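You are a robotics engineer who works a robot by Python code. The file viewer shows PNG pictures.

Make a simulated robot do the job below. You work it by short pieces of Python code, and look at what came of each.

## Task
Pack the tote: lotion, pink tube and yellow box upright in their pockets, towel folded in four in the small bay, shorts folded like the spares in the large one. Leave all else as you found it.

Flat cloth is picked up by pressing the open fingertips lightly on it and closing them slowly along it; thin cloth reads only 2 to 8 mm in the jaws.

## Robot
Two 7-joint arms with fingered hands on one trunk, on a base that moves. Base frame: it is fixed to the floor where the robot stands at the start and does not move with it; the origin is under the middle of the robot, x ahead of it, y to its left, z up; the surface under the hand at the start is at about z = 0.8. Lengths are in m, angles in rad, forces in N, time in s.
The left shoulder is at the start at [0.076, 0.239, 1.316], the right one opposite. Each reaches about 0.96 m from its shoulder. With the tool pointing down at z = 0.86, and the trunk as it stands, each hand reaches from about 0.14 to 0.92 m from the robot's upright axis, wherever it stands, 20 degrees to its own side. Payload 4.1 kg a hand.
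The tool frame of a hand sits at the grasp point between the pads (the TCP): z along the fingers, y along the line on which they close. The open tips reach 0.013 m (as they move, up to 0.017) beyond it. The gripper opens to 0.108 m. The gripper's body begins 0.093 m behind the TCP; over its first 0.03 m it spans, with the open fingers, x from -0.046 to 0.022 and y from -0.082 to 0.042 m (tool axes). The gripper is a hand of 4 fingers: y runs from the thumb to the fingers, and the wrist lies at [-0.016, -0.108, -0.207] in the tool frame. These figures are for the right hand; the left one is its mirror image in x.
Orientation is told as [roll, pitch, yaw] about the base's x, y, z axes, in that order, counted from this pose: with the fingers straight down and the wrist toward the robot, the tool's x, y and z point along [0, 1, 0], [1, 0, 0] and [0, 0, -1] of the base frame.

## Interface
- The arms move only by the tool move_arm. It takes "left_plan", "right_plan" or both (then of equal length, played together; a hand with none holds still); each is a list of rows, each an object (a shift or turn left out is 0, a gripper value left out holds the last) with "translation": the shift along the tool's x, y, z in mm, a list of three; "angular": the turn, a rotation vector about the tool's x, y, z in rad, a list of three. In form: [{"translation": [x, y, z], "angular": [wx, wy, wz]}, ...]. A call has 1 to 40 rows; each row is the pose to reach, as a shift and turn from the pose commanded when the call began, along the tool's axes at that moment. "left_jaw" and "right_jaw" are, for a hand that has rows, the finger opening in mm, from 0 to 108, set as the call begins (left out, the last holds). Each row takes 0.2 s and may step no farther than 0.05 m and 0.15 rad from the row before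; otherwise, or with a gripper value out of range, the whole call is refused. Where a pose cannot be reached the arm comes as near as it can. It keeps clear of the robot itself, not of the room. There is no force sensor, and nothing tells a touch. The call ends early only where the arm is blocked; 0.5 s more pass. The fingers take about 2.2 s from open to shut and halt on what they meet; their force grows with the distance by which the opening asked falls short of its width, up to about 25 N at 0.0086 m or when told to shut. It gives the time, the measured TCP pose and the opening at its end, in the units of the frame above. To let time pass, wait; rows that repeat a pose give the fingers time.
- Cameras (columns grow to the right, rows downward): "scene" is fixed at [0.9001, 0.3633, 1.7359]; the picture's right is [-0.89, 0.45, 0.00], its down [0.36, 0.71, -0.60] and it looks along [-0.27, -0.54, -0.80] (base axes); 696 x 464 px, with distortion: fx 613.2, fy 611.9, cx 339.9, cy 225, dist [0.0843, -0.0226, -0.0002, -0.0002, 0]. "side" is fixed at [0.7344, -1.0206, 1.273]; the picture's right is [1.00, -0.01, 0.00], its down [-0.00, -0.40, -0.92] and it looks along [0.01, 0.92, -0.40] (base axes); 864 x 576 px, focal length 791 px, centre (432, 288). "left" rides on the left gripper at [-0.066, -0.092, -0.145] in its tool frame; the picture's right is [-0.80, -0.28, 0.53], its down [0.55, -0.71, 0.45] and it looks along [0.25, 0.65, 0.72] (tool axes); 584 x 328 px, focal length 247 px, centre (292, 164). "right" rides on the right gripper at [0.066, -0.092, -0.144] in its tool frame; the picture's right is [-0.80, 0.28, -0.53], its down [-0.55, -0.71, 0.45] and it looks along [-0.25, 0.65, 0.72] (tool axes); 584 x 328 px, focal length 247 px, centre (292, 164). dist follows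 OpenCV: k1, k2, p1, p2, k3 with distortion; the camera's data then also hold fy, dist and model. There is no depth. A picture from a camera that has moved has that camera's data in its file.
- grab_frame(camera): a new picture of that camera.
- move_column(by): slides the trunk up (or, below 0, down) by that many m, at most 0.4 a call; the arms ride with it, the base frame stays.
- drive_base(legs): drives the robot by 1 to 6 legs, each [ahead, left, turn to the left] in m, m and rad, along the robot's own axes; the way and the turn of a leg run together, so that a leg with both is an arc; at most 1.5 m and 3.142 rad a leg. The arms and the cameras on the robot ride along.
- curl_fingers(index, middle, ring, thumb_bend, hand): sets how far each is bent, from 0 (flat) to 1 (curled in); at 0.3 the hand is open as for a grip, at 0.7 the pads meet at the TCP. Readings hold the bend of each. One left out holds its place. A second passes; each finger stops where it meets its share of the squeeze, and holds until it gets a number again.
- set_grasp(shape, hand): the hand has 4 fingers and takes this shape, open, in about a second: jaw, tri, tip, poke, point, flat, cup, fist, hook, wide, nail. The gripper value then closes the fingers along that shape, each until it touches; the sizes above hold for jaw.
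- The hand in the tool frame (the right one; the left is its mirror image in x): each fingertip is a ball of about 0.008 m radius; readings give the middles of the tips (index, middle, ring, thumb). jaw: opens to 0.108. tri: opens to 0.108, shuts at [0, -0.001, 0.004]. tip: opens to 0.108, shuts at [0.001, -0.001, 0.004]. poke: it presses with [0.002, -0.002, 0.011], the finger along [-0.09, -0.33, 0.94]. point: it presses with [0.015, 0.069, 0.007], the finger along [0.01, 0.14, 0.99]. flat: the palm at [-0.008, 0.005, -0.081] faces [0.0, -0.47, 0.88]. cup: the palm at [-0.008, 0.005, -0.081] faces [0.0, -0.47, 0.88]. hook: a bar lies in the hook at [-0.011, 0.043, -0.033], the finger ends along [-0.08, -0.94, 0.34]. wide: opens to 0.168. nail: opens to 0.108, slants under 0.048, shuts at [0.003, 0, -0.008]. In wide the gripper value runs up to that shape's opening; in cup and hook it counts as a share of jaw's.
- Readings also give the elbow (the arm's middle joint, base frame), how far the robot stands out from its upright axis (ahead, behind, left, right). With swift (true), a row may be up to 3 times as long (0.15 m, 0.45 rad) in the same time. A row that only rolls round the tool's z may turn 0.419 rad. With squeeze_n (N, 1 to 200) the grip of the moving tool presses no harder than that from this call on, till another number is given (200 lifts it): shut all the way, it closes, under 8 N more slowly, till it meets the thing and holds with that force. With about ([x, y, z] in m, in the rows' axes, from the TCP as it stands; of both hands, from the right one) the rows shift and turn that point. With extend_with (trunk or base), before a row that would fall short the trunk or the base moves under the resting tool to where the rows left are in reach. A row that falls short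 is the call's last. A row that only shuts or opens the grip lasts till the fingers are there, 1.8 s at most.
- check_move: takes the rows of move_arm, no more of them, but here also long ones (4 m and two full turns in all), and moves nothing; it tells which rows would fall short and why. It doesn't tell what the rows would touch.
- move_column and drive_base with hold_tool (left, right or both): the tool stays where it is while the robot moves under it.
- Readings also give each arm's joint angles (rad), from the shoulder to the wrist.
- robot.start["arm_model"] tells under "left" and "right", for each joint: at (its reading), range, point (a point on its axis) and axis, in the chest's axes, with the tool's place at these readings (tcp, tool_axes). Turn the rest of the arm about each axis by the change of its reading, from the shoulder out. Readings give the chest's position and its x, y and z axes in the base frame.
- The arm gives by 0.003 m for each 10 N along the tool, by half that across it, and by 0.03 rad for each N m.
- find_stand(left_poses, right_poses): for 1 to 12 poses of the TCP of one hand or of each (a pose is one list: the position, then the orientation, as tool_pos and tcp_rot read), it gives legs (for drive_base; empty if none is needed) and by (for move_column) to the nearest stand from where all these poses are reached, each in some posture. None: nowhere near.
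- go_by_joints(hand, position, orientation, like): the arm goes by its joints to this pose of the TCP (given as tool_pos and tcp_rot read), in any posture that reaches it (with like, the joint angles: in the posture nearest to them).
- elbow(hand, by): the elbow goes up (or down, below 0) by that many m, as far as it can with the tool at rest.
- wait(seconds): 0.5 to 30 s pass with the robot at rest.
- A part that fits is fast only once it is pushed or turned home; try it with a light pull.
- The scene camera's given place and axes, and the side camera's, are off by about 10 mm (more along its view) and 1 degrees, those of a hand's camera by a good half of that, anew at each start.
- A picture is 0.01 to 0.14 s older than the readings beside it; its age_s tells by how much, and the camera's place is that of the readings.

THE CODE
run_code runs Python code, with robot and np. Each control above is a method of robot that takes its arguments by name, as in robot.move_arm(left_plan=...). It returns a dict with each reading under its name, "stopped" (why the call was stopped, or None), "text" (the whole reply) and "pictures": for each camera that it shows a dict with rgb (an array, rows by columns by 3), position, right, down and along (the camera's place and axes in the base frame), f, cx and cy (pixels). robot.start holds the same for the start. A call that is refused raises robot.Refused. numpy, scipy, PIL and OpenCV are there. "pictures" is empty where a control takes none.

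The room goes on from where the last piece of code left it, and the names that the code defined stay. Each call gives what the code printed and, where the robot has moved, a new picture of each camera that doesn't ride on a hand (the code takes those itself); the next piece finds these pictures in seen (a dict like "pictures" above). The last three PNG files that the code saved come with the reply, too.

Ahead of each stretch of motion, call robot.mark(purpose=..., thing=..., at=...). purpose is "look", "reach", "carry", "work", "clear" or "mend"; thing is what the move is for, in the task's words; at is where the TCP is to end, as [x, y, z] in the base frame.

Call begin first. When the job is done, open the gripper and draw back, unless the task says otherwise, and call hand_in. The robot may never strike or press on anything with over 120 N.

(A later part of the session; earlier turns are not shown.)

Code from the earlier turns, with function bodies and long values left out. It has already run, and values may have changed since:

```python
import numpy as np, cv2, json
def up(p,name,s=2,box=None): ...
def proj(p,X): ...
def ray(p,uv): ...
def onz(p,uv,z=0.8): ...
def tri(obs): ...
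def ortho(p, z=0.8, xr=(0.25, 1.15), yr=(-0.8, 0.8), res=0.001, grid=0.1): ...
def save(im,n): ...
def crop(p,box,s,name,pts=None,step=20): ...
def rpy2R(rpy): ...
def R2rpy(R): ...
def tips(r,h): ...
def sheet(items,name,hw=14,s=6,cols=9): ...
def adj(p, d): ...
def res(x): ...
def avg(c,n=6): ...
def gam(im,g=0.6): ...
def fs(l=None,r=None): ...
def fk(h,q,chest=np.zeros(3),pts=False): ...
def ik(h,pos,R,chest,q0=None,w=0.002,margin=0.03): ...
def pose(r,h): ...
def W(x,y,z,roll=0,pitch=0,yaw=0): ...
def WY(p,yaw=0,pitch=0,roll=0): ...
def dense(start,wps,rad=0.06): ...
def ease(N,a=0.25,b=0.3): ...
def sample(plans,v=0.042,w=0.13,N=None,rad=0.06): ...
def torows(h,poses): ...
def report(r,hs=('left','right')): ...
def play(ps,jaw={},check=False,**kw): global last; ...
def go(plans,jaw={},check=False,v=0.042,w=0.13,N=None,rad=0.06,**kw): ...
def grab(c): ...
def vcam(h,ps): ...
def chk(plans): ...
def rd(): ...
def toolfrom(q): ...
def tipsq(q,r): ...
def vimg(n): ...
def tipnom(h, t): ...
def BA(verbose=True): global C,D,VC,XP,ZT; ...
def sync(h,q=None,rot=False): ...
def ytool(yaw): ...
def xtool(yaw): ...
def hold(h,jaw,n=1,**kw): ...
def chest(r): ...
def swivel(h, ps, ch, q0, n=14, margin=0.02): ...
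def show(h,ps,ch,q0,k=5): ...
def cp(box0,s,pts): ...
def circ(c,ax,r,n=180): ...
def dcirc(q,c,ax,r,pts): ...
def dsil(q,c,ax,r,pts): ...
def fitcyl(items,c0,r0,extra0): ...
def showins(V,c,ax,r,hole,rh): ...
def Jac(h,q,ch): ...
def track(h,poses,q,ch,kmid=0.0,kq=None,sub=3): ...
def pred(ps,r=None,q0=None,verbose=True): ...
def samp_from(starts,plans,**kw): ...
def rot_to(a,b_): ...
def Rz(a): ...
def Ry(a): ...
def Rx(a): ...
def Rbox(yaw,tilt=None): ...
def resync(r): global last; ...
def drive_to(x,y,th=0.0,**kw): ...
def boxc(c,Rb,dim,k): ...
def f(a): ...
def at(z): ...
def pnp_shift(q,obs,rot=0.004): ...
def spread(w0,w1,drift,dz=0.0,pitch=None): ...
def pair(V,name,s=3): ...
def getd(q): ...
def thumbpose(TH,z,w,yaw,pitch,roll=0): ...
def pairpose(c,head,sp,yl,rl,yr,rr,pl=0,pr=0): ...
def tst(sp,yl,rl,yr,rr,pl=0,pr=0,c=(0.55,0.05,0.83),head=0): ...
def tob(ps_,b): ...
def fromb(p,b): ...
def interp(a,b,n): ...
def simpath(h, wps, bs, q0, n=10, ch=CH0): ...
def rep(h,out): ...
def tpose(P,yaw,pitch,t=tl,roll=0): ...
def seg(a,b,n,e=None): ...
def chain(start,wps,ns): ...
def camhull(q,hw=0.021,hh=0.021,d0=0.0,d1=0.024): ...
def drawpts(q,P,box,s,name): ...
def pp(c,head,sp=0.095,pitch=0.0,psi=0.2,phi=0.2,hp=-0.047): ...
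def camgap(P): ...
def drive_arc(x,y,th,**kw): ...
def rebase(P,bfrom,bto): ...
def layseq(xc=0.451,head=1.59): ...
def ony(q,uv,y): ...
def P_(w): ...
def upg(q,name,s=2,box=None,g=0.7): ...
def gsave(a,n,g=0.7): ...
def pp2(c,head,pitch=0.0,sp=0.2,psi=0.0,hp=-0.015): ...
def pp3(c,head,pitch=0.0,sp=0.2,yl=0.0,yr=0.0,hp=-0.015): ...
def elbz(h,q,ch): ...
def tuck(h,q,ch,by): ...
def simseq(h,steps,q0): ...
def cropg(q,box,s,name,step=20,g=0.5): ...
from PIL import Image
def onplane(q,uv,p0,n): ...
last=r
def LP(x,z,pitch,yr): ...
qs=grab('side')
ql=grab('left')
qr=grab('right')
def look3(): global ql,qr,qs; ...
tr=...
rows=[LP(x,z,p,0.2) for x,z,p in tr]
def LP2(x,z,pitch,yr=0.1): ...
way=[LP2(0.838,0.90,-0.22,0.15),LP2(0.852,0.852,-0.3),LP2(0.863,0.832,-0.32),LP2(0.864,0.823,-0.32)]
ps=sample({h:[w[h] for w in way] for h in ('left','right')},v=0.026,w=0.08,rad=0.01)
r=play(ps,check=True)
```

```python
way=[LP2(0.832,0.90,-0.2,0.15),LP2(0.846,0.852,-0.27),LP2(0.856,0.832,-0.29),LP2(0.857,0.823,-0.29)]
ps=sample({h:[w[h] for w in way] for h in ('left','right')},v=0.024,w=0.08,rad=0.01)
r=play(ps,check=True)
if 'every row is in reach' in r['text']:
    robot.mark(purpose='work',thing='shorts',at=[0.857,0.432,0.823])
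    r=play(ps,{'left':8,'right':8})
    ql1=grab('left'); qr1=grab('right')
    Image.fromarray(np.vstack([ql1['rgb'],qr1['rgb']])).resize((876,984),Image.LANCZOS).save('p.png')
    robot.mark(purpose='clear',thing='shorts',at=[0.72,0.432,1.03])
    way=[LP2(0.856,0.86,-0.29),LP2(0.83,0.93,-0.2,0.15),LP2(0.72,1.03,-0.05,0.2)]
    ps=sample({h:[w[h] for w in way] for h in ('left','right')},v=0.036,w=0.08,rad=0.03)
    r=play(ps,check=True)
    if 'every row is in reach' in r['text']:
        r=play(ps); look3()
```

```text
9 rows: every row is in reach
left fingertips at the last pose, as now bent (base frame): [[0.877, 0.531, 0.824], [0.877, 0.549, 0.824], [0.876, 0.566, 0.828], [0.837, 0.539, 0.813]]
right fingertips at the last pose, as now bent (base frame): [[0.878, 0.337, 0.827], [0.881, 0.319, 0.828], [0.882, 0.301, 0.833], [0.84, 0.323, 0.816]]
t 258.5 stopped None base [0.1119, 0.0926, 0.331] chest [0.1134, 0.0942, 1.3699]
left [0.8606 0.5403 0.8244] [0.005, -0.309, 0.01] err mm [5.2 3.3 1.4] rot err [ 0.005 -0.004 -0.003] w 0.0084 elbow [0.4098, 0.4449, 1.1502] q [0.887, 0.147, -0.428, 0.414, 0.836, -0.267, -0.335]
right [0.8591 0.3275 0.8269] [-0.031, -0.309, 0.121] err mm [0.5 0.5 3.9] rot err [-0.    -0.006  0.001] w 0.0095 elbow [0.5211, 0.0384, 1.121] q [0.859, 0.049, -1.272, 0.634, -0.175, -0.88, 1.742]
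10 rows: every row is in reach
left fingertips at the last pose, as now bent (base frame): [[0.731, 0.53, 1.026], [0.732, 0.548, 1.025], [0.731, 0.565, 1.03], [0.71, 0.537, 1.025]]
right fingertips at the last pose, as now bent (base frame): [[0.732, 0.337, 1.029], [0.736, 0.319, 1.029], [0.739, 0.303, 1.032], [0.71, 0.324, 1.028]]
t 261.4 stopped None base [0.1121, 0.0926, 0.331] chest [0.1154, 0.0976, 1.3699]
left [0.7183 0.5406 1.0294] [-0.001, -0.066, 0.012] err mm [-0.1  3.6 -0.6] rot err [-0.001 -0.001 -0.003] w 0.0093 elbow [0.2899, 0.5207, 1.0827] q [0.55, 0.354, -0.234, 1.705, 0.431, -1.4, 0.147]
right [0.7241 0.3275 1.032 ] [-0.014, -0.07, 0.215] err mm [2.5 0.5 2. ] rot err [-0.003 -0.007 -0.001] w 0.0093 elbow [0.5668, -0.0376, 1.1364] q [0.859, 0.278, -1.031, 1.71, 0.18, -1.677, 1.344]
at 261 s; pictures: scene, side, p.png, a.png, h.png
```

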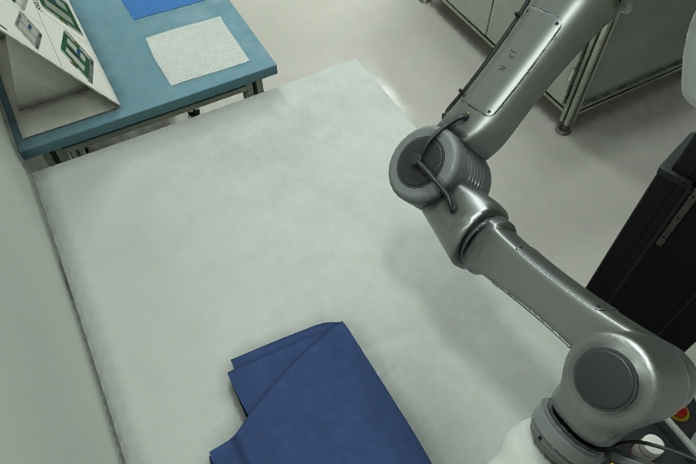

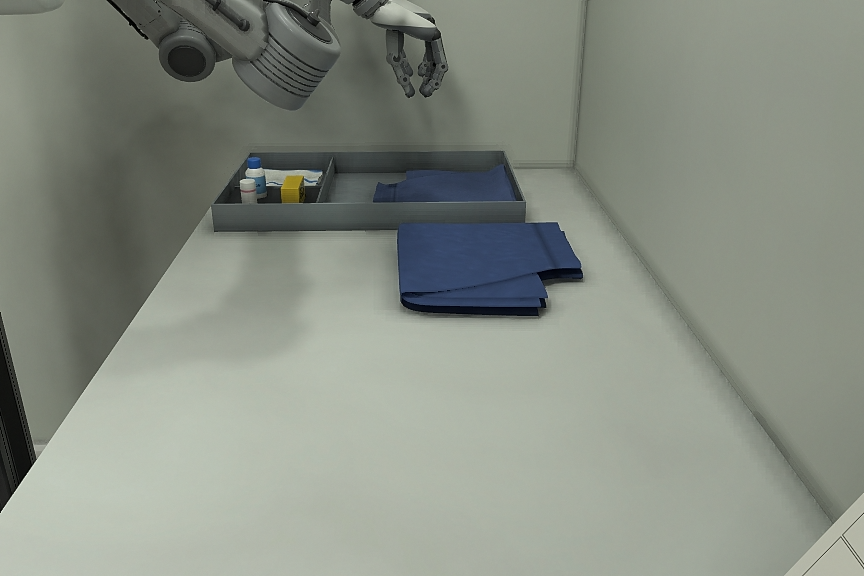

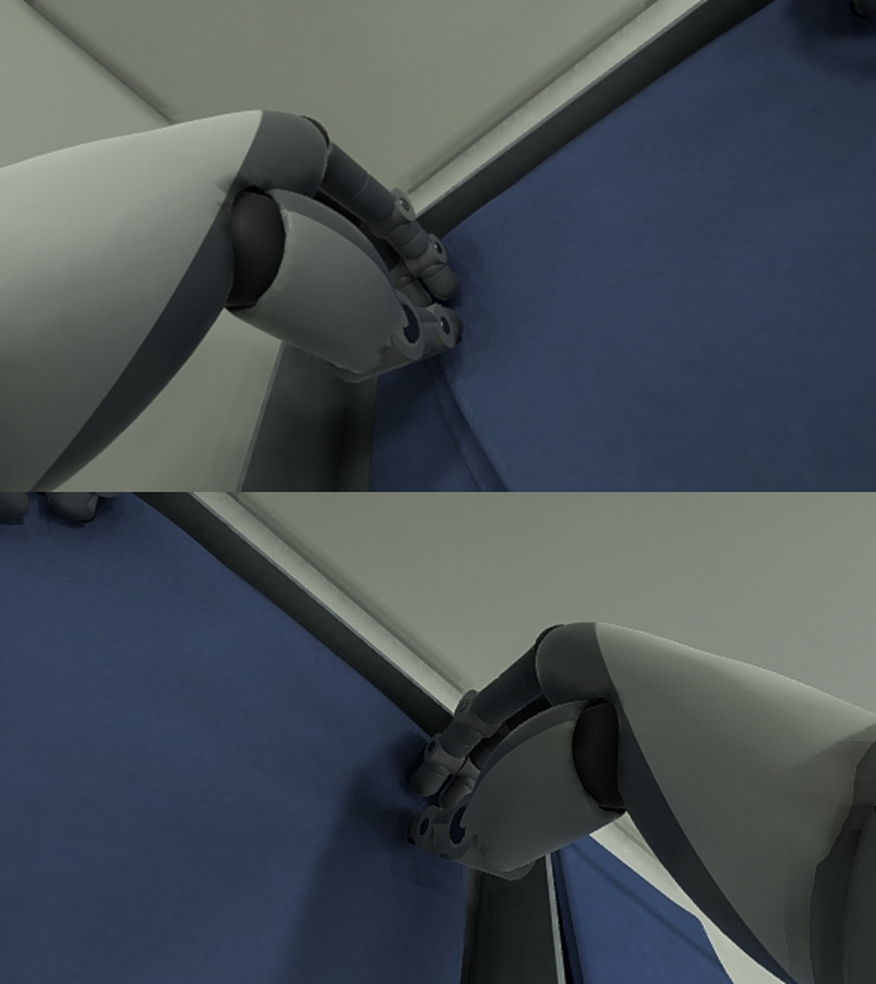

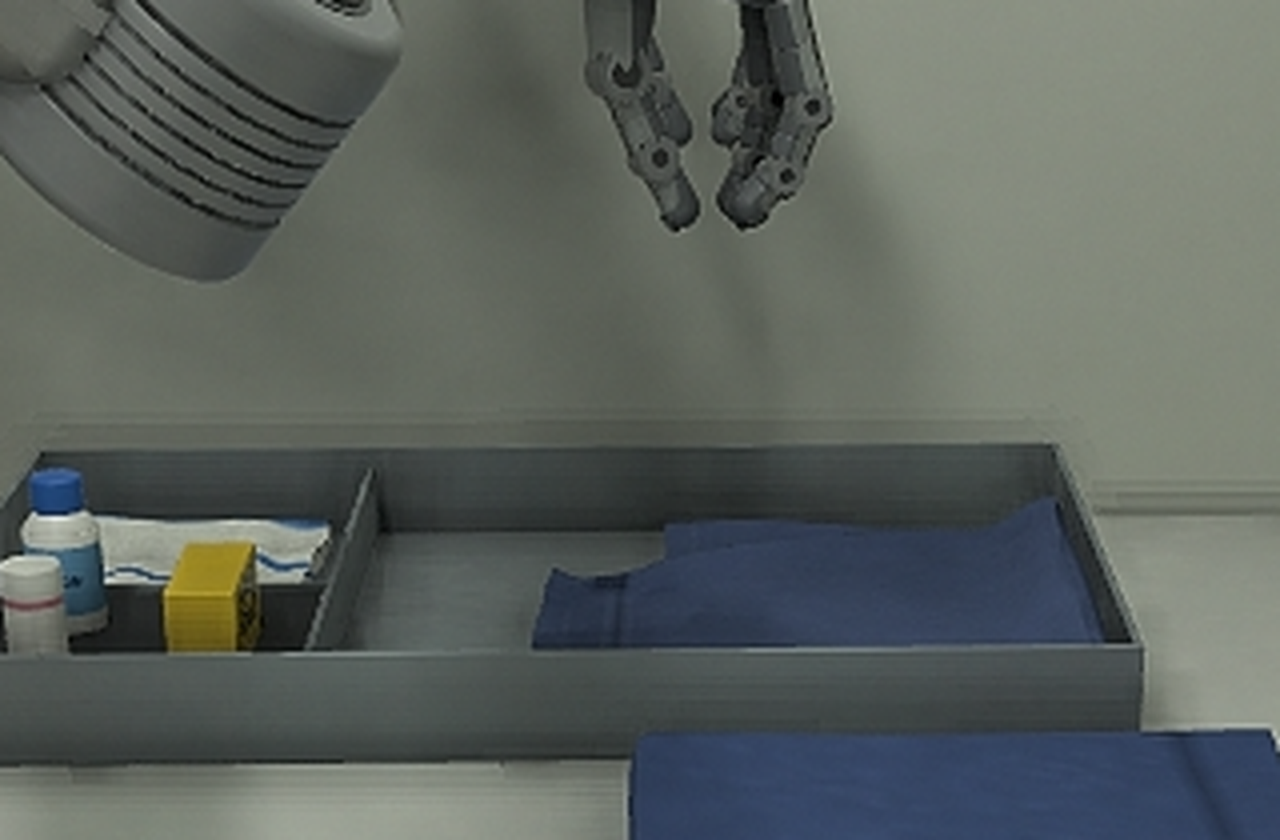

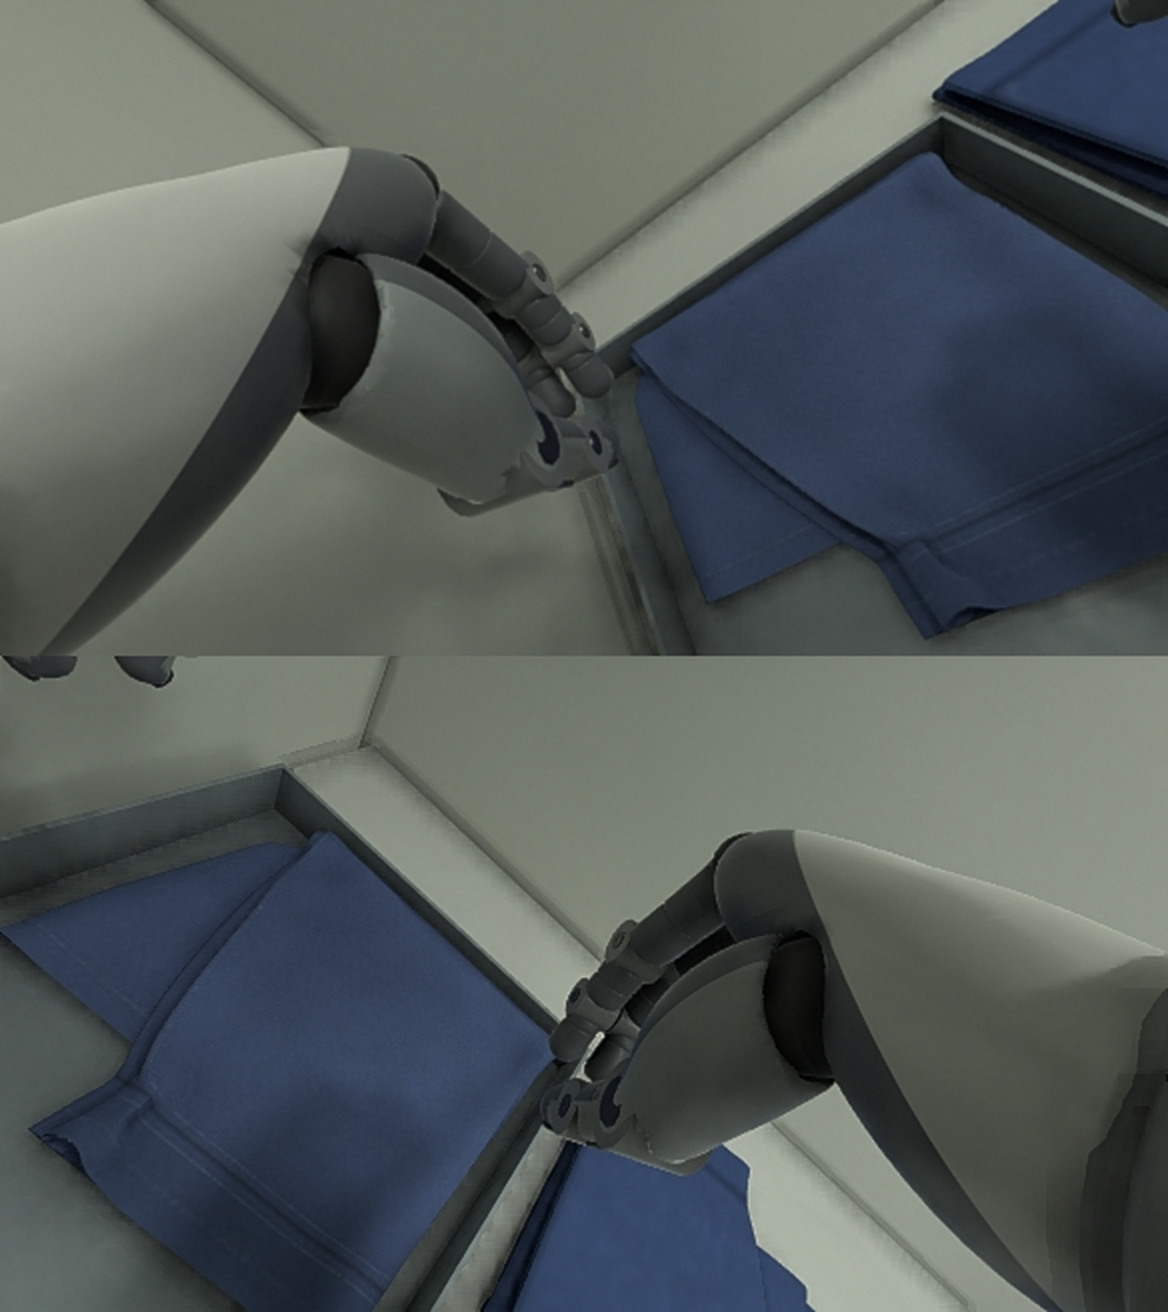

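```python
print('fold hip',tri([(ql,(316.5,172)),(qr,(163,88.5)),(qs,(503.5,164.5))]))
print('fold seam',tri([(ql,(466,76.5)),(qr,(275,198))]))
print('hem hip',onz(ql,(354,301.5),0.808).round(3),onz(qr,(0,138),0.808).round(3))
print('waist hip',tri([(ql,(463,319.5)),(qr,(14.5,237.5))]))
def topview(q,z,xr,yr,res=0.0005):
    xs=np.arange(xr[1],xr[0],-res); ys=np.arange(yr[1],yr[0],-res)
    return ortho(q,z,xr,yr,res,0.05)
a=ortho(ql,0.815,(0.5,1.0),(0.2,0.66),0.0006,0.05); b=ortho(qr,0.815,(0.5,1.0),(0.2,0.66),0.0006,0.05)
gsave(a,'a.png'); gsave(b,'b.png')
```

```text
fold hip (array([0.8937, 0.5619, 0.8339]), [array([-0.8,  0.2]), array([1.1, 0.3]), array([-0.6,  0.3])])
fold seam (array([0.8719, 0.3053, 0.8514]), [array([0.6, 0.7]), array([ 0.5, -0.6])])
hem hip [0.695 0.593 0.808] [0.698 0.595 0.808]
waist hip (array([0.6385, 0.489 , 0.811 ]), [array([-0.9, -1.6]), array([-1.9,  1.1])])
at 261 s; pictures: a.png, b.png
```

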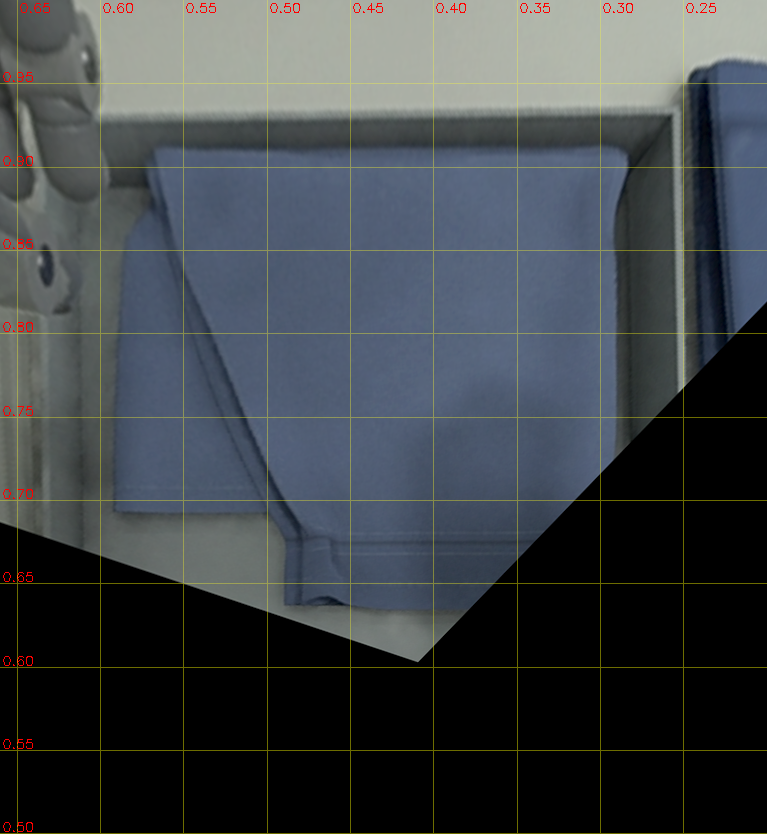

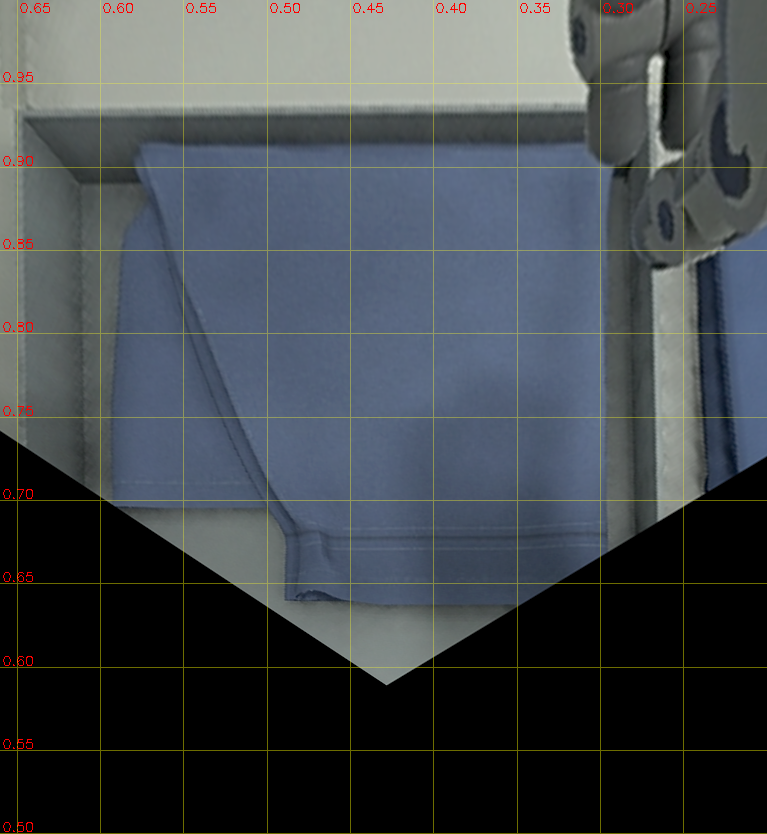

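```python
Z={'left':WY([0.58,0.42,1.10],0.05,-0.3),'right':WY([0.60,0.14,1.10],0.35,-0.3)}
b=tuple(last['robot x, y, heading']); ch=np.array([0.003,0,last['chest position'][2]])
ok=True
for h in Z:
    o=simpath(h,[Z[h]],[b],np.array(last[h+'_joint angles']),ch=ch); rep(h,o)
    if h=='left' and o[-1][1][1]>0.54: ok=False
ps=sample({h:[Z[h]] for h in Z},v=0.035)
r=play(ps,check=True)
if ok and 'every row is in reach' in r['text']:
    robot.mark(purpose='clear',thing='tote',at=[0.58,0.42,1.10])
    r=play(ps,{'left':108,'right':108}); print(r['stands out']); look3()
```

```text
left q [ 0.23  0.25 -0.37  2.39  0.1  -1.57  0.32] elb [0.191 0.457 1.013] err 0.0000 mar 0.13(4)
   right q [ 0.56  0.67 -1.14  2.51 -0.16 -1.85  1.32] elb [ 0.524 -0.224  1.116] err 0.0079 mar 0.00(4)
9 rows: every row is in reach
left fingertips at the last pose, as now bent (base frame): [[0.593, 0.414, 1.098], [0.593, 0.432, 1.098], [0.591, 0.449, 1.102], [0.569, 0.421, 1.092]]
right fingertips at the last pose, as now bent (base frame): [[0.609, 0.151, 1.102], [0.616, 0.134, 1.102], [0.621, 0.118, 1.105], [0.589, 0.135, 1.095]]
t 264.3 stopped None base [0.112, 0.0926, 0.331] chest [0.1132, 0.0945, 1.3682]
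left [0.5808 0.4204 1.0985] [0.004, -0.298, 0.046] err mm [ 0.8  0.4 -1.5] rot err [ 0.004  0.002 -0.003] w 0.1058 elbow [0.1915, 0.458, 1.0137] q [0.243, 0.253, -0.375, 2.391, 0.098, -1.574, 0.323]
right [0.6013 0.1381 1.1009] [-0.004, -0.302, 0.353] err mm [ 1.3 -1.9  0.9] rot err [-0.003 -0.003  0.002] w 0.1056 elbow [0.4518, -0.1907, 1.0466] q [0.37, 0.471, -0.925, 2.515, -0.269, -1.85, 0.99]
[0.627, 0.289, 0.39, 0.461]
at 264 s; pictures: scene, side, a.png, h.png
```

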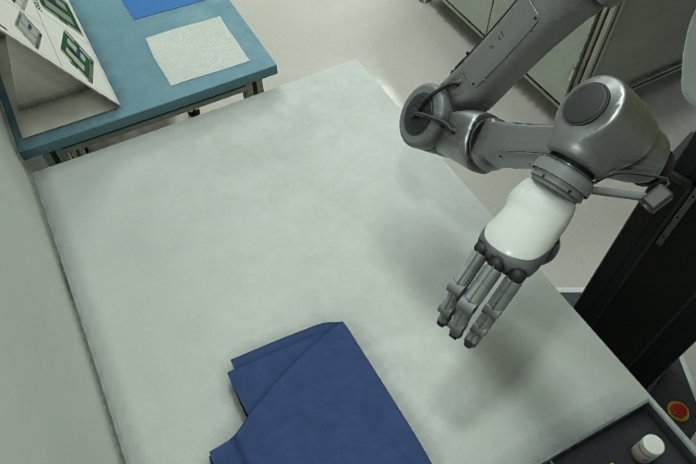

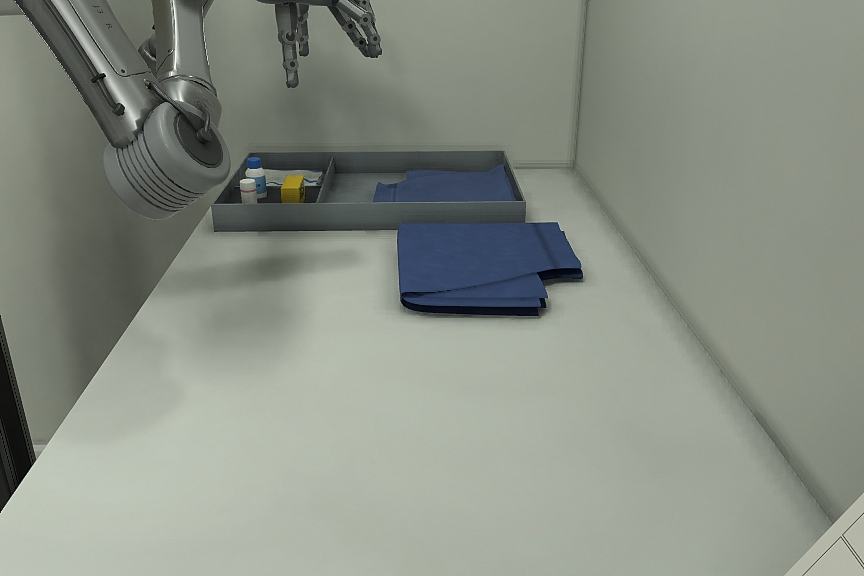

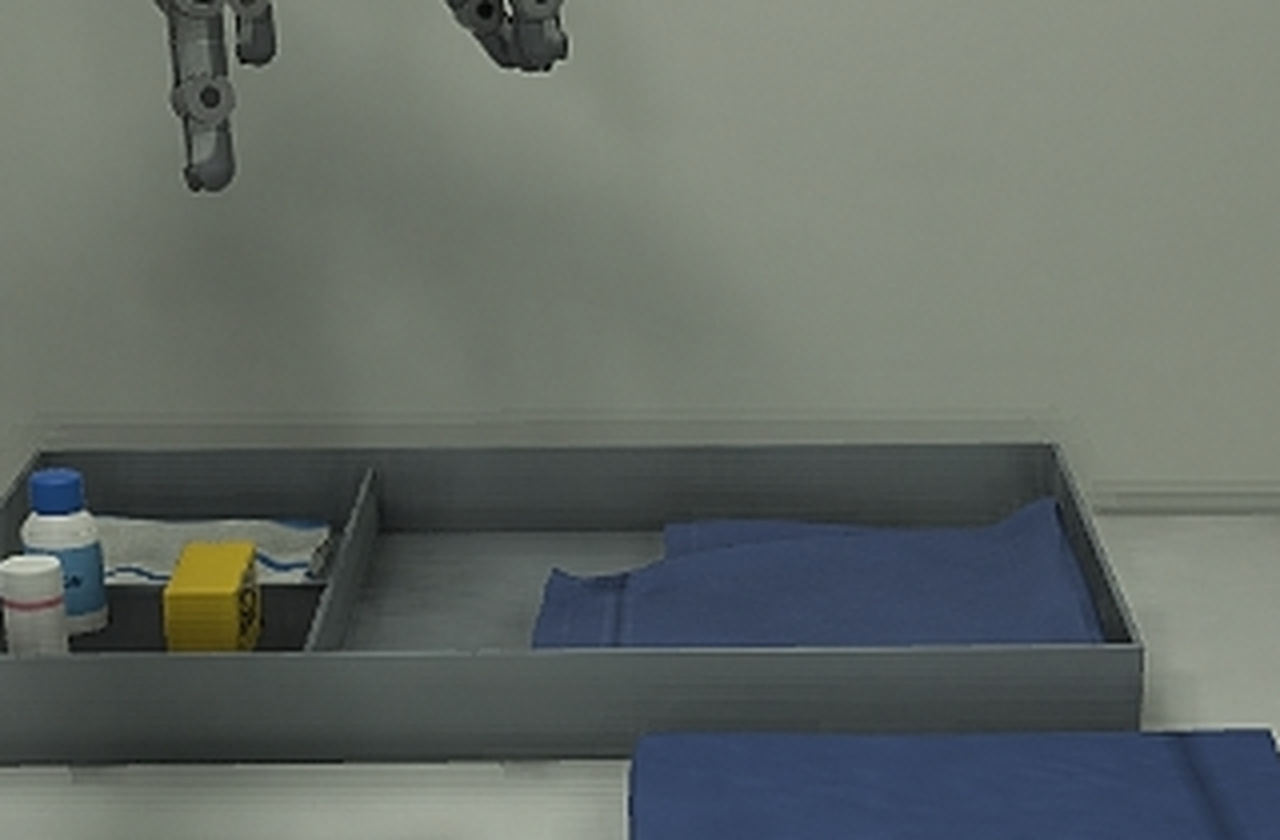

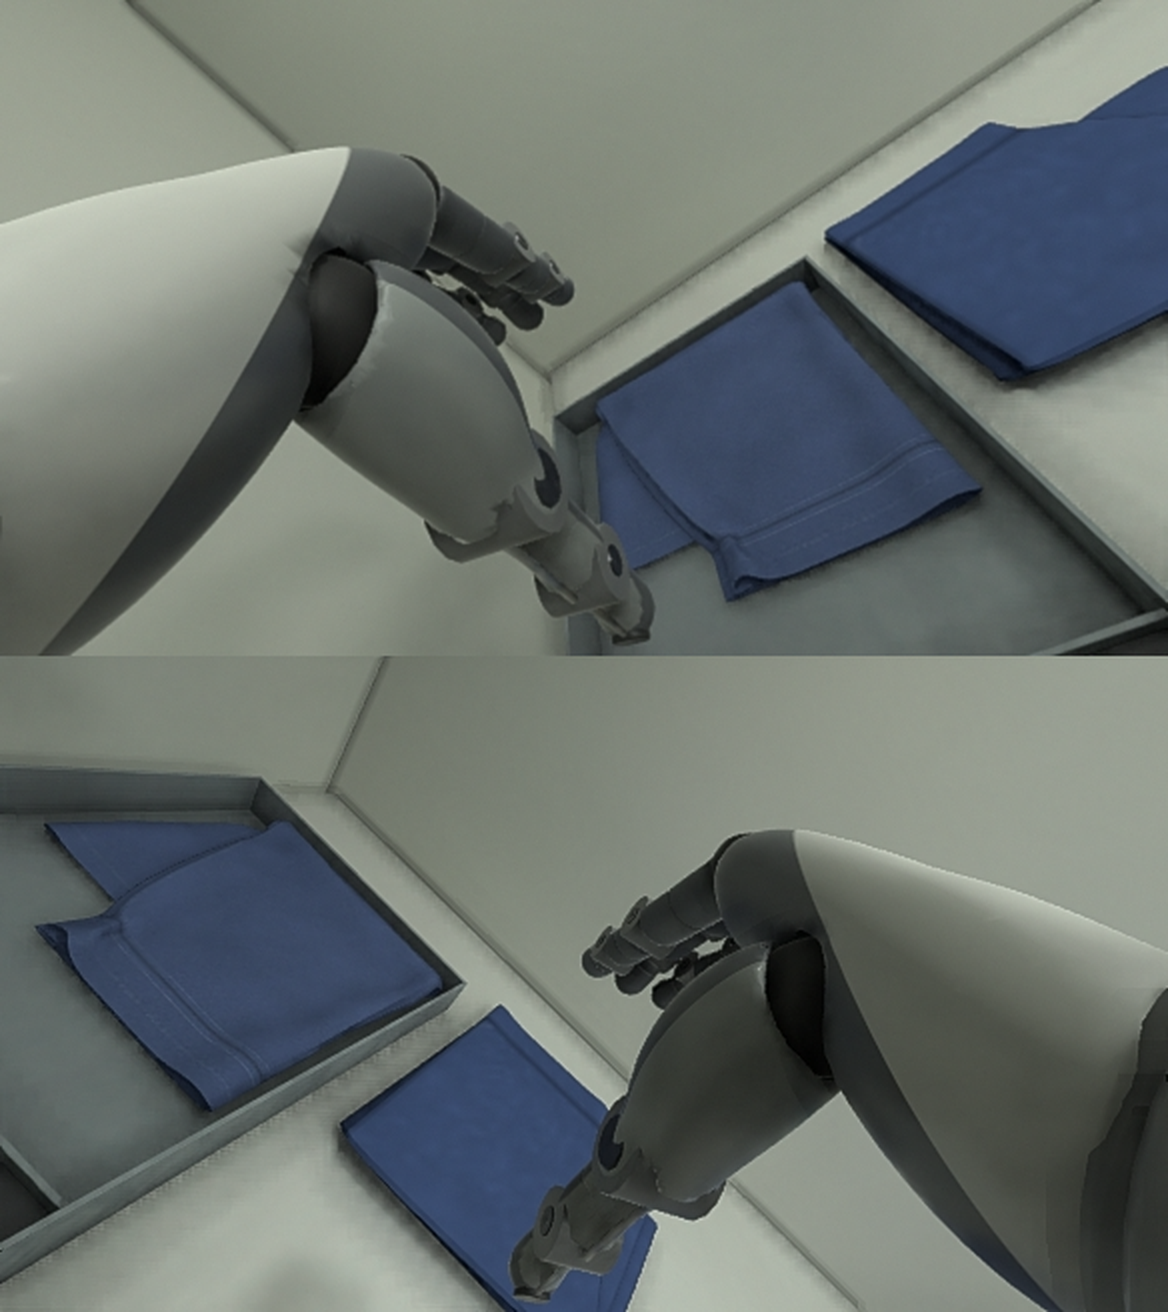

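```python
s0=robot.start['pictures']['side']['rgb']; c0=robot.start['pictures']['scene']['rgb']
qs=grab('side'); qc=grab('scene')
Image.fromarray(np.vstack([s0[120:340,180:620],qs['rgb'][120:340,180:620]])).resize((1320,1320),Image.LANCZOS).save('a.png')
Image.fromarray(np.vstack([c0,qc['rgb']])).save('b.png')
Image.fromarray(qs['rgb'][140:240,205:355]).resize((1200,800),Image.LANCZOS).save('c.png')
```

```text
at 264 s; pictures: a.png, b.png, c.png
```

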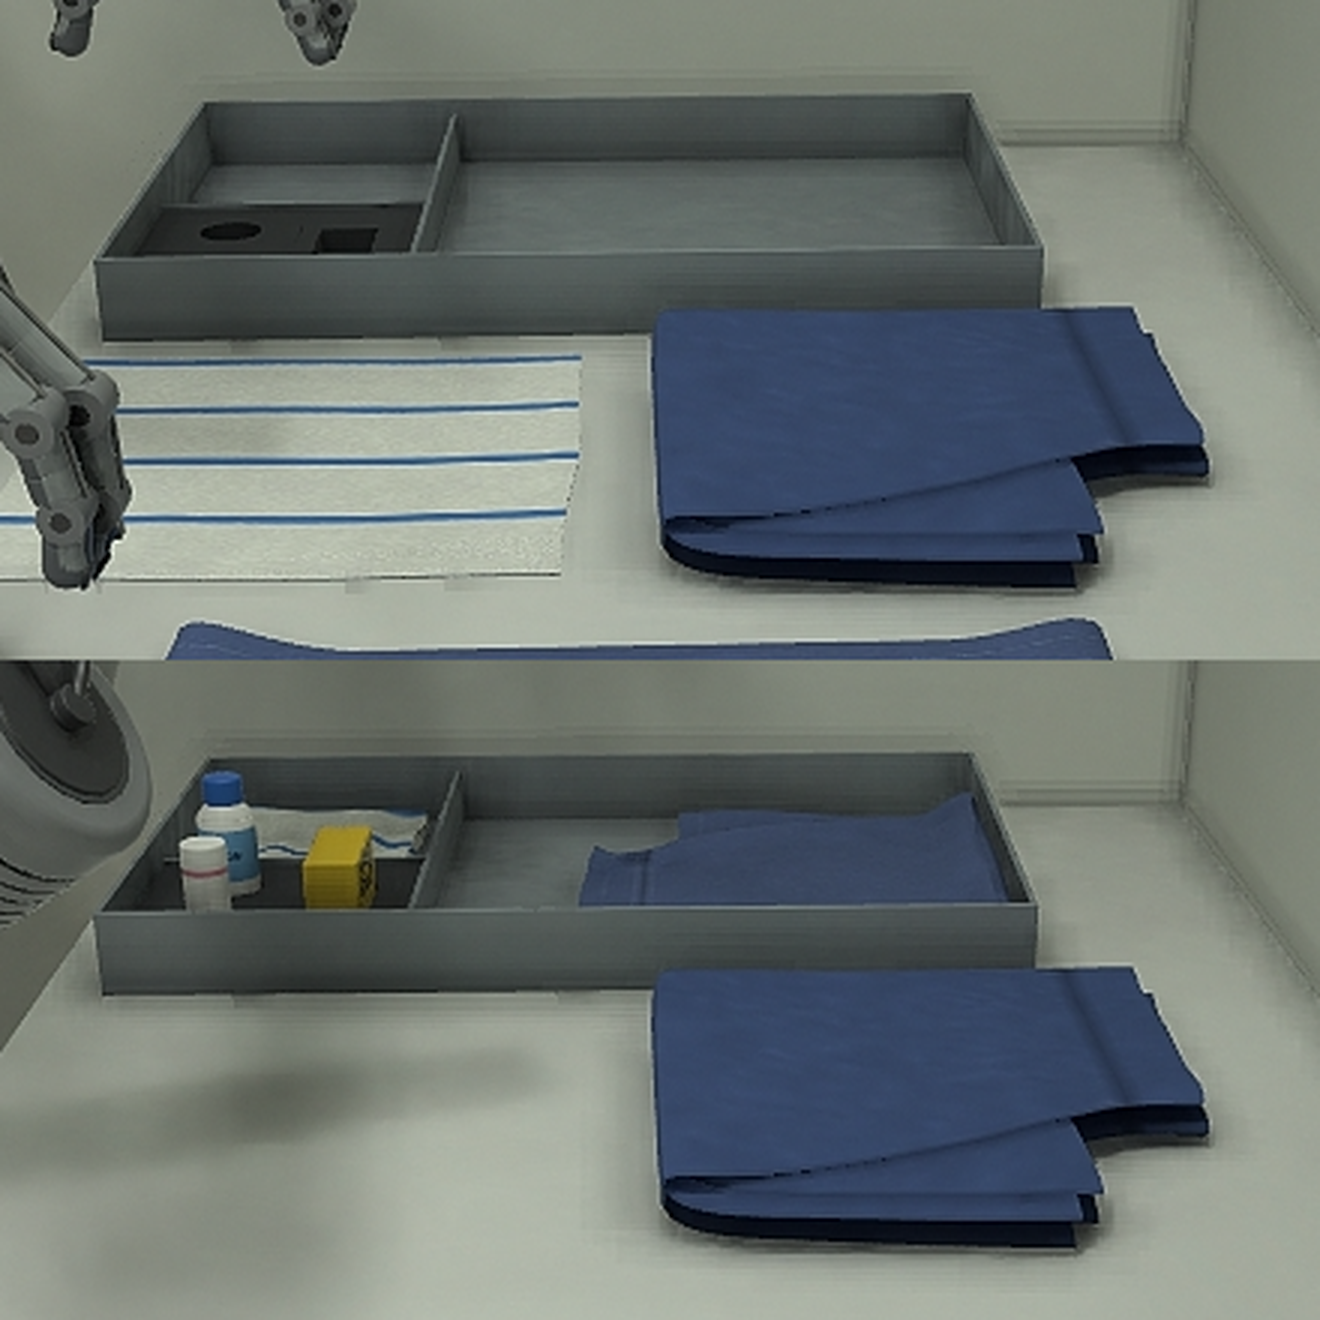

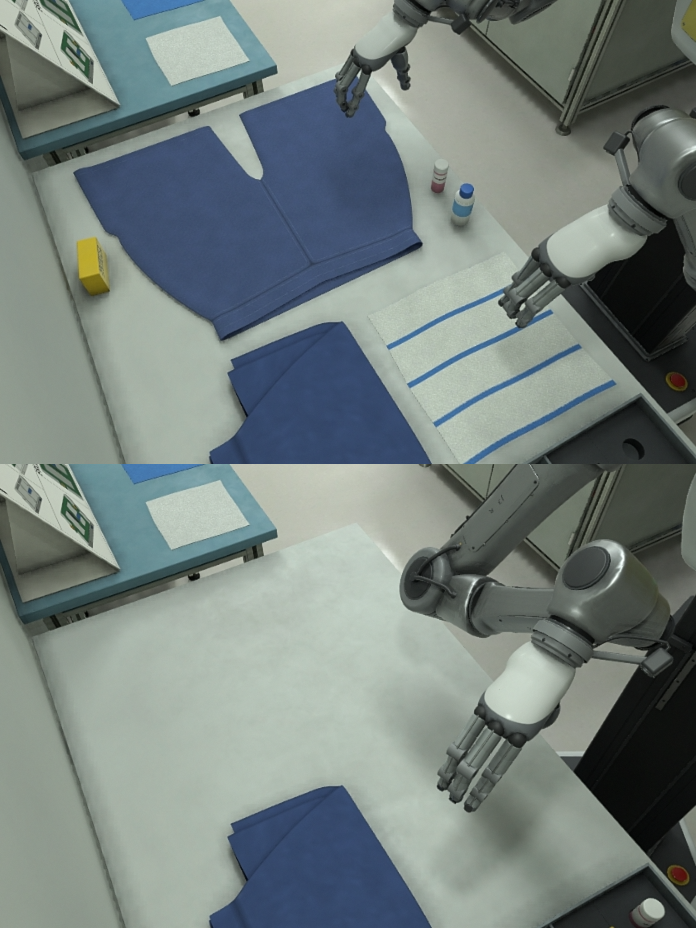

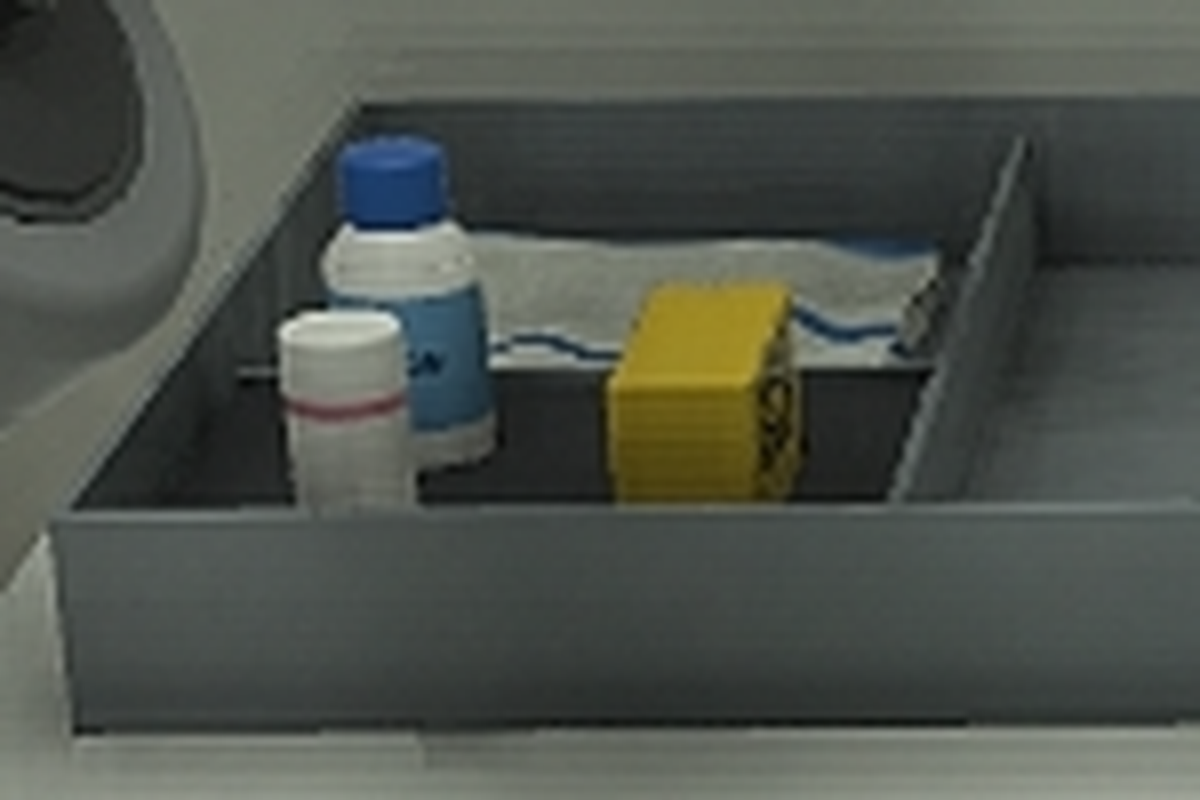

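Request:
hand_in()

```text
Handed in.
```

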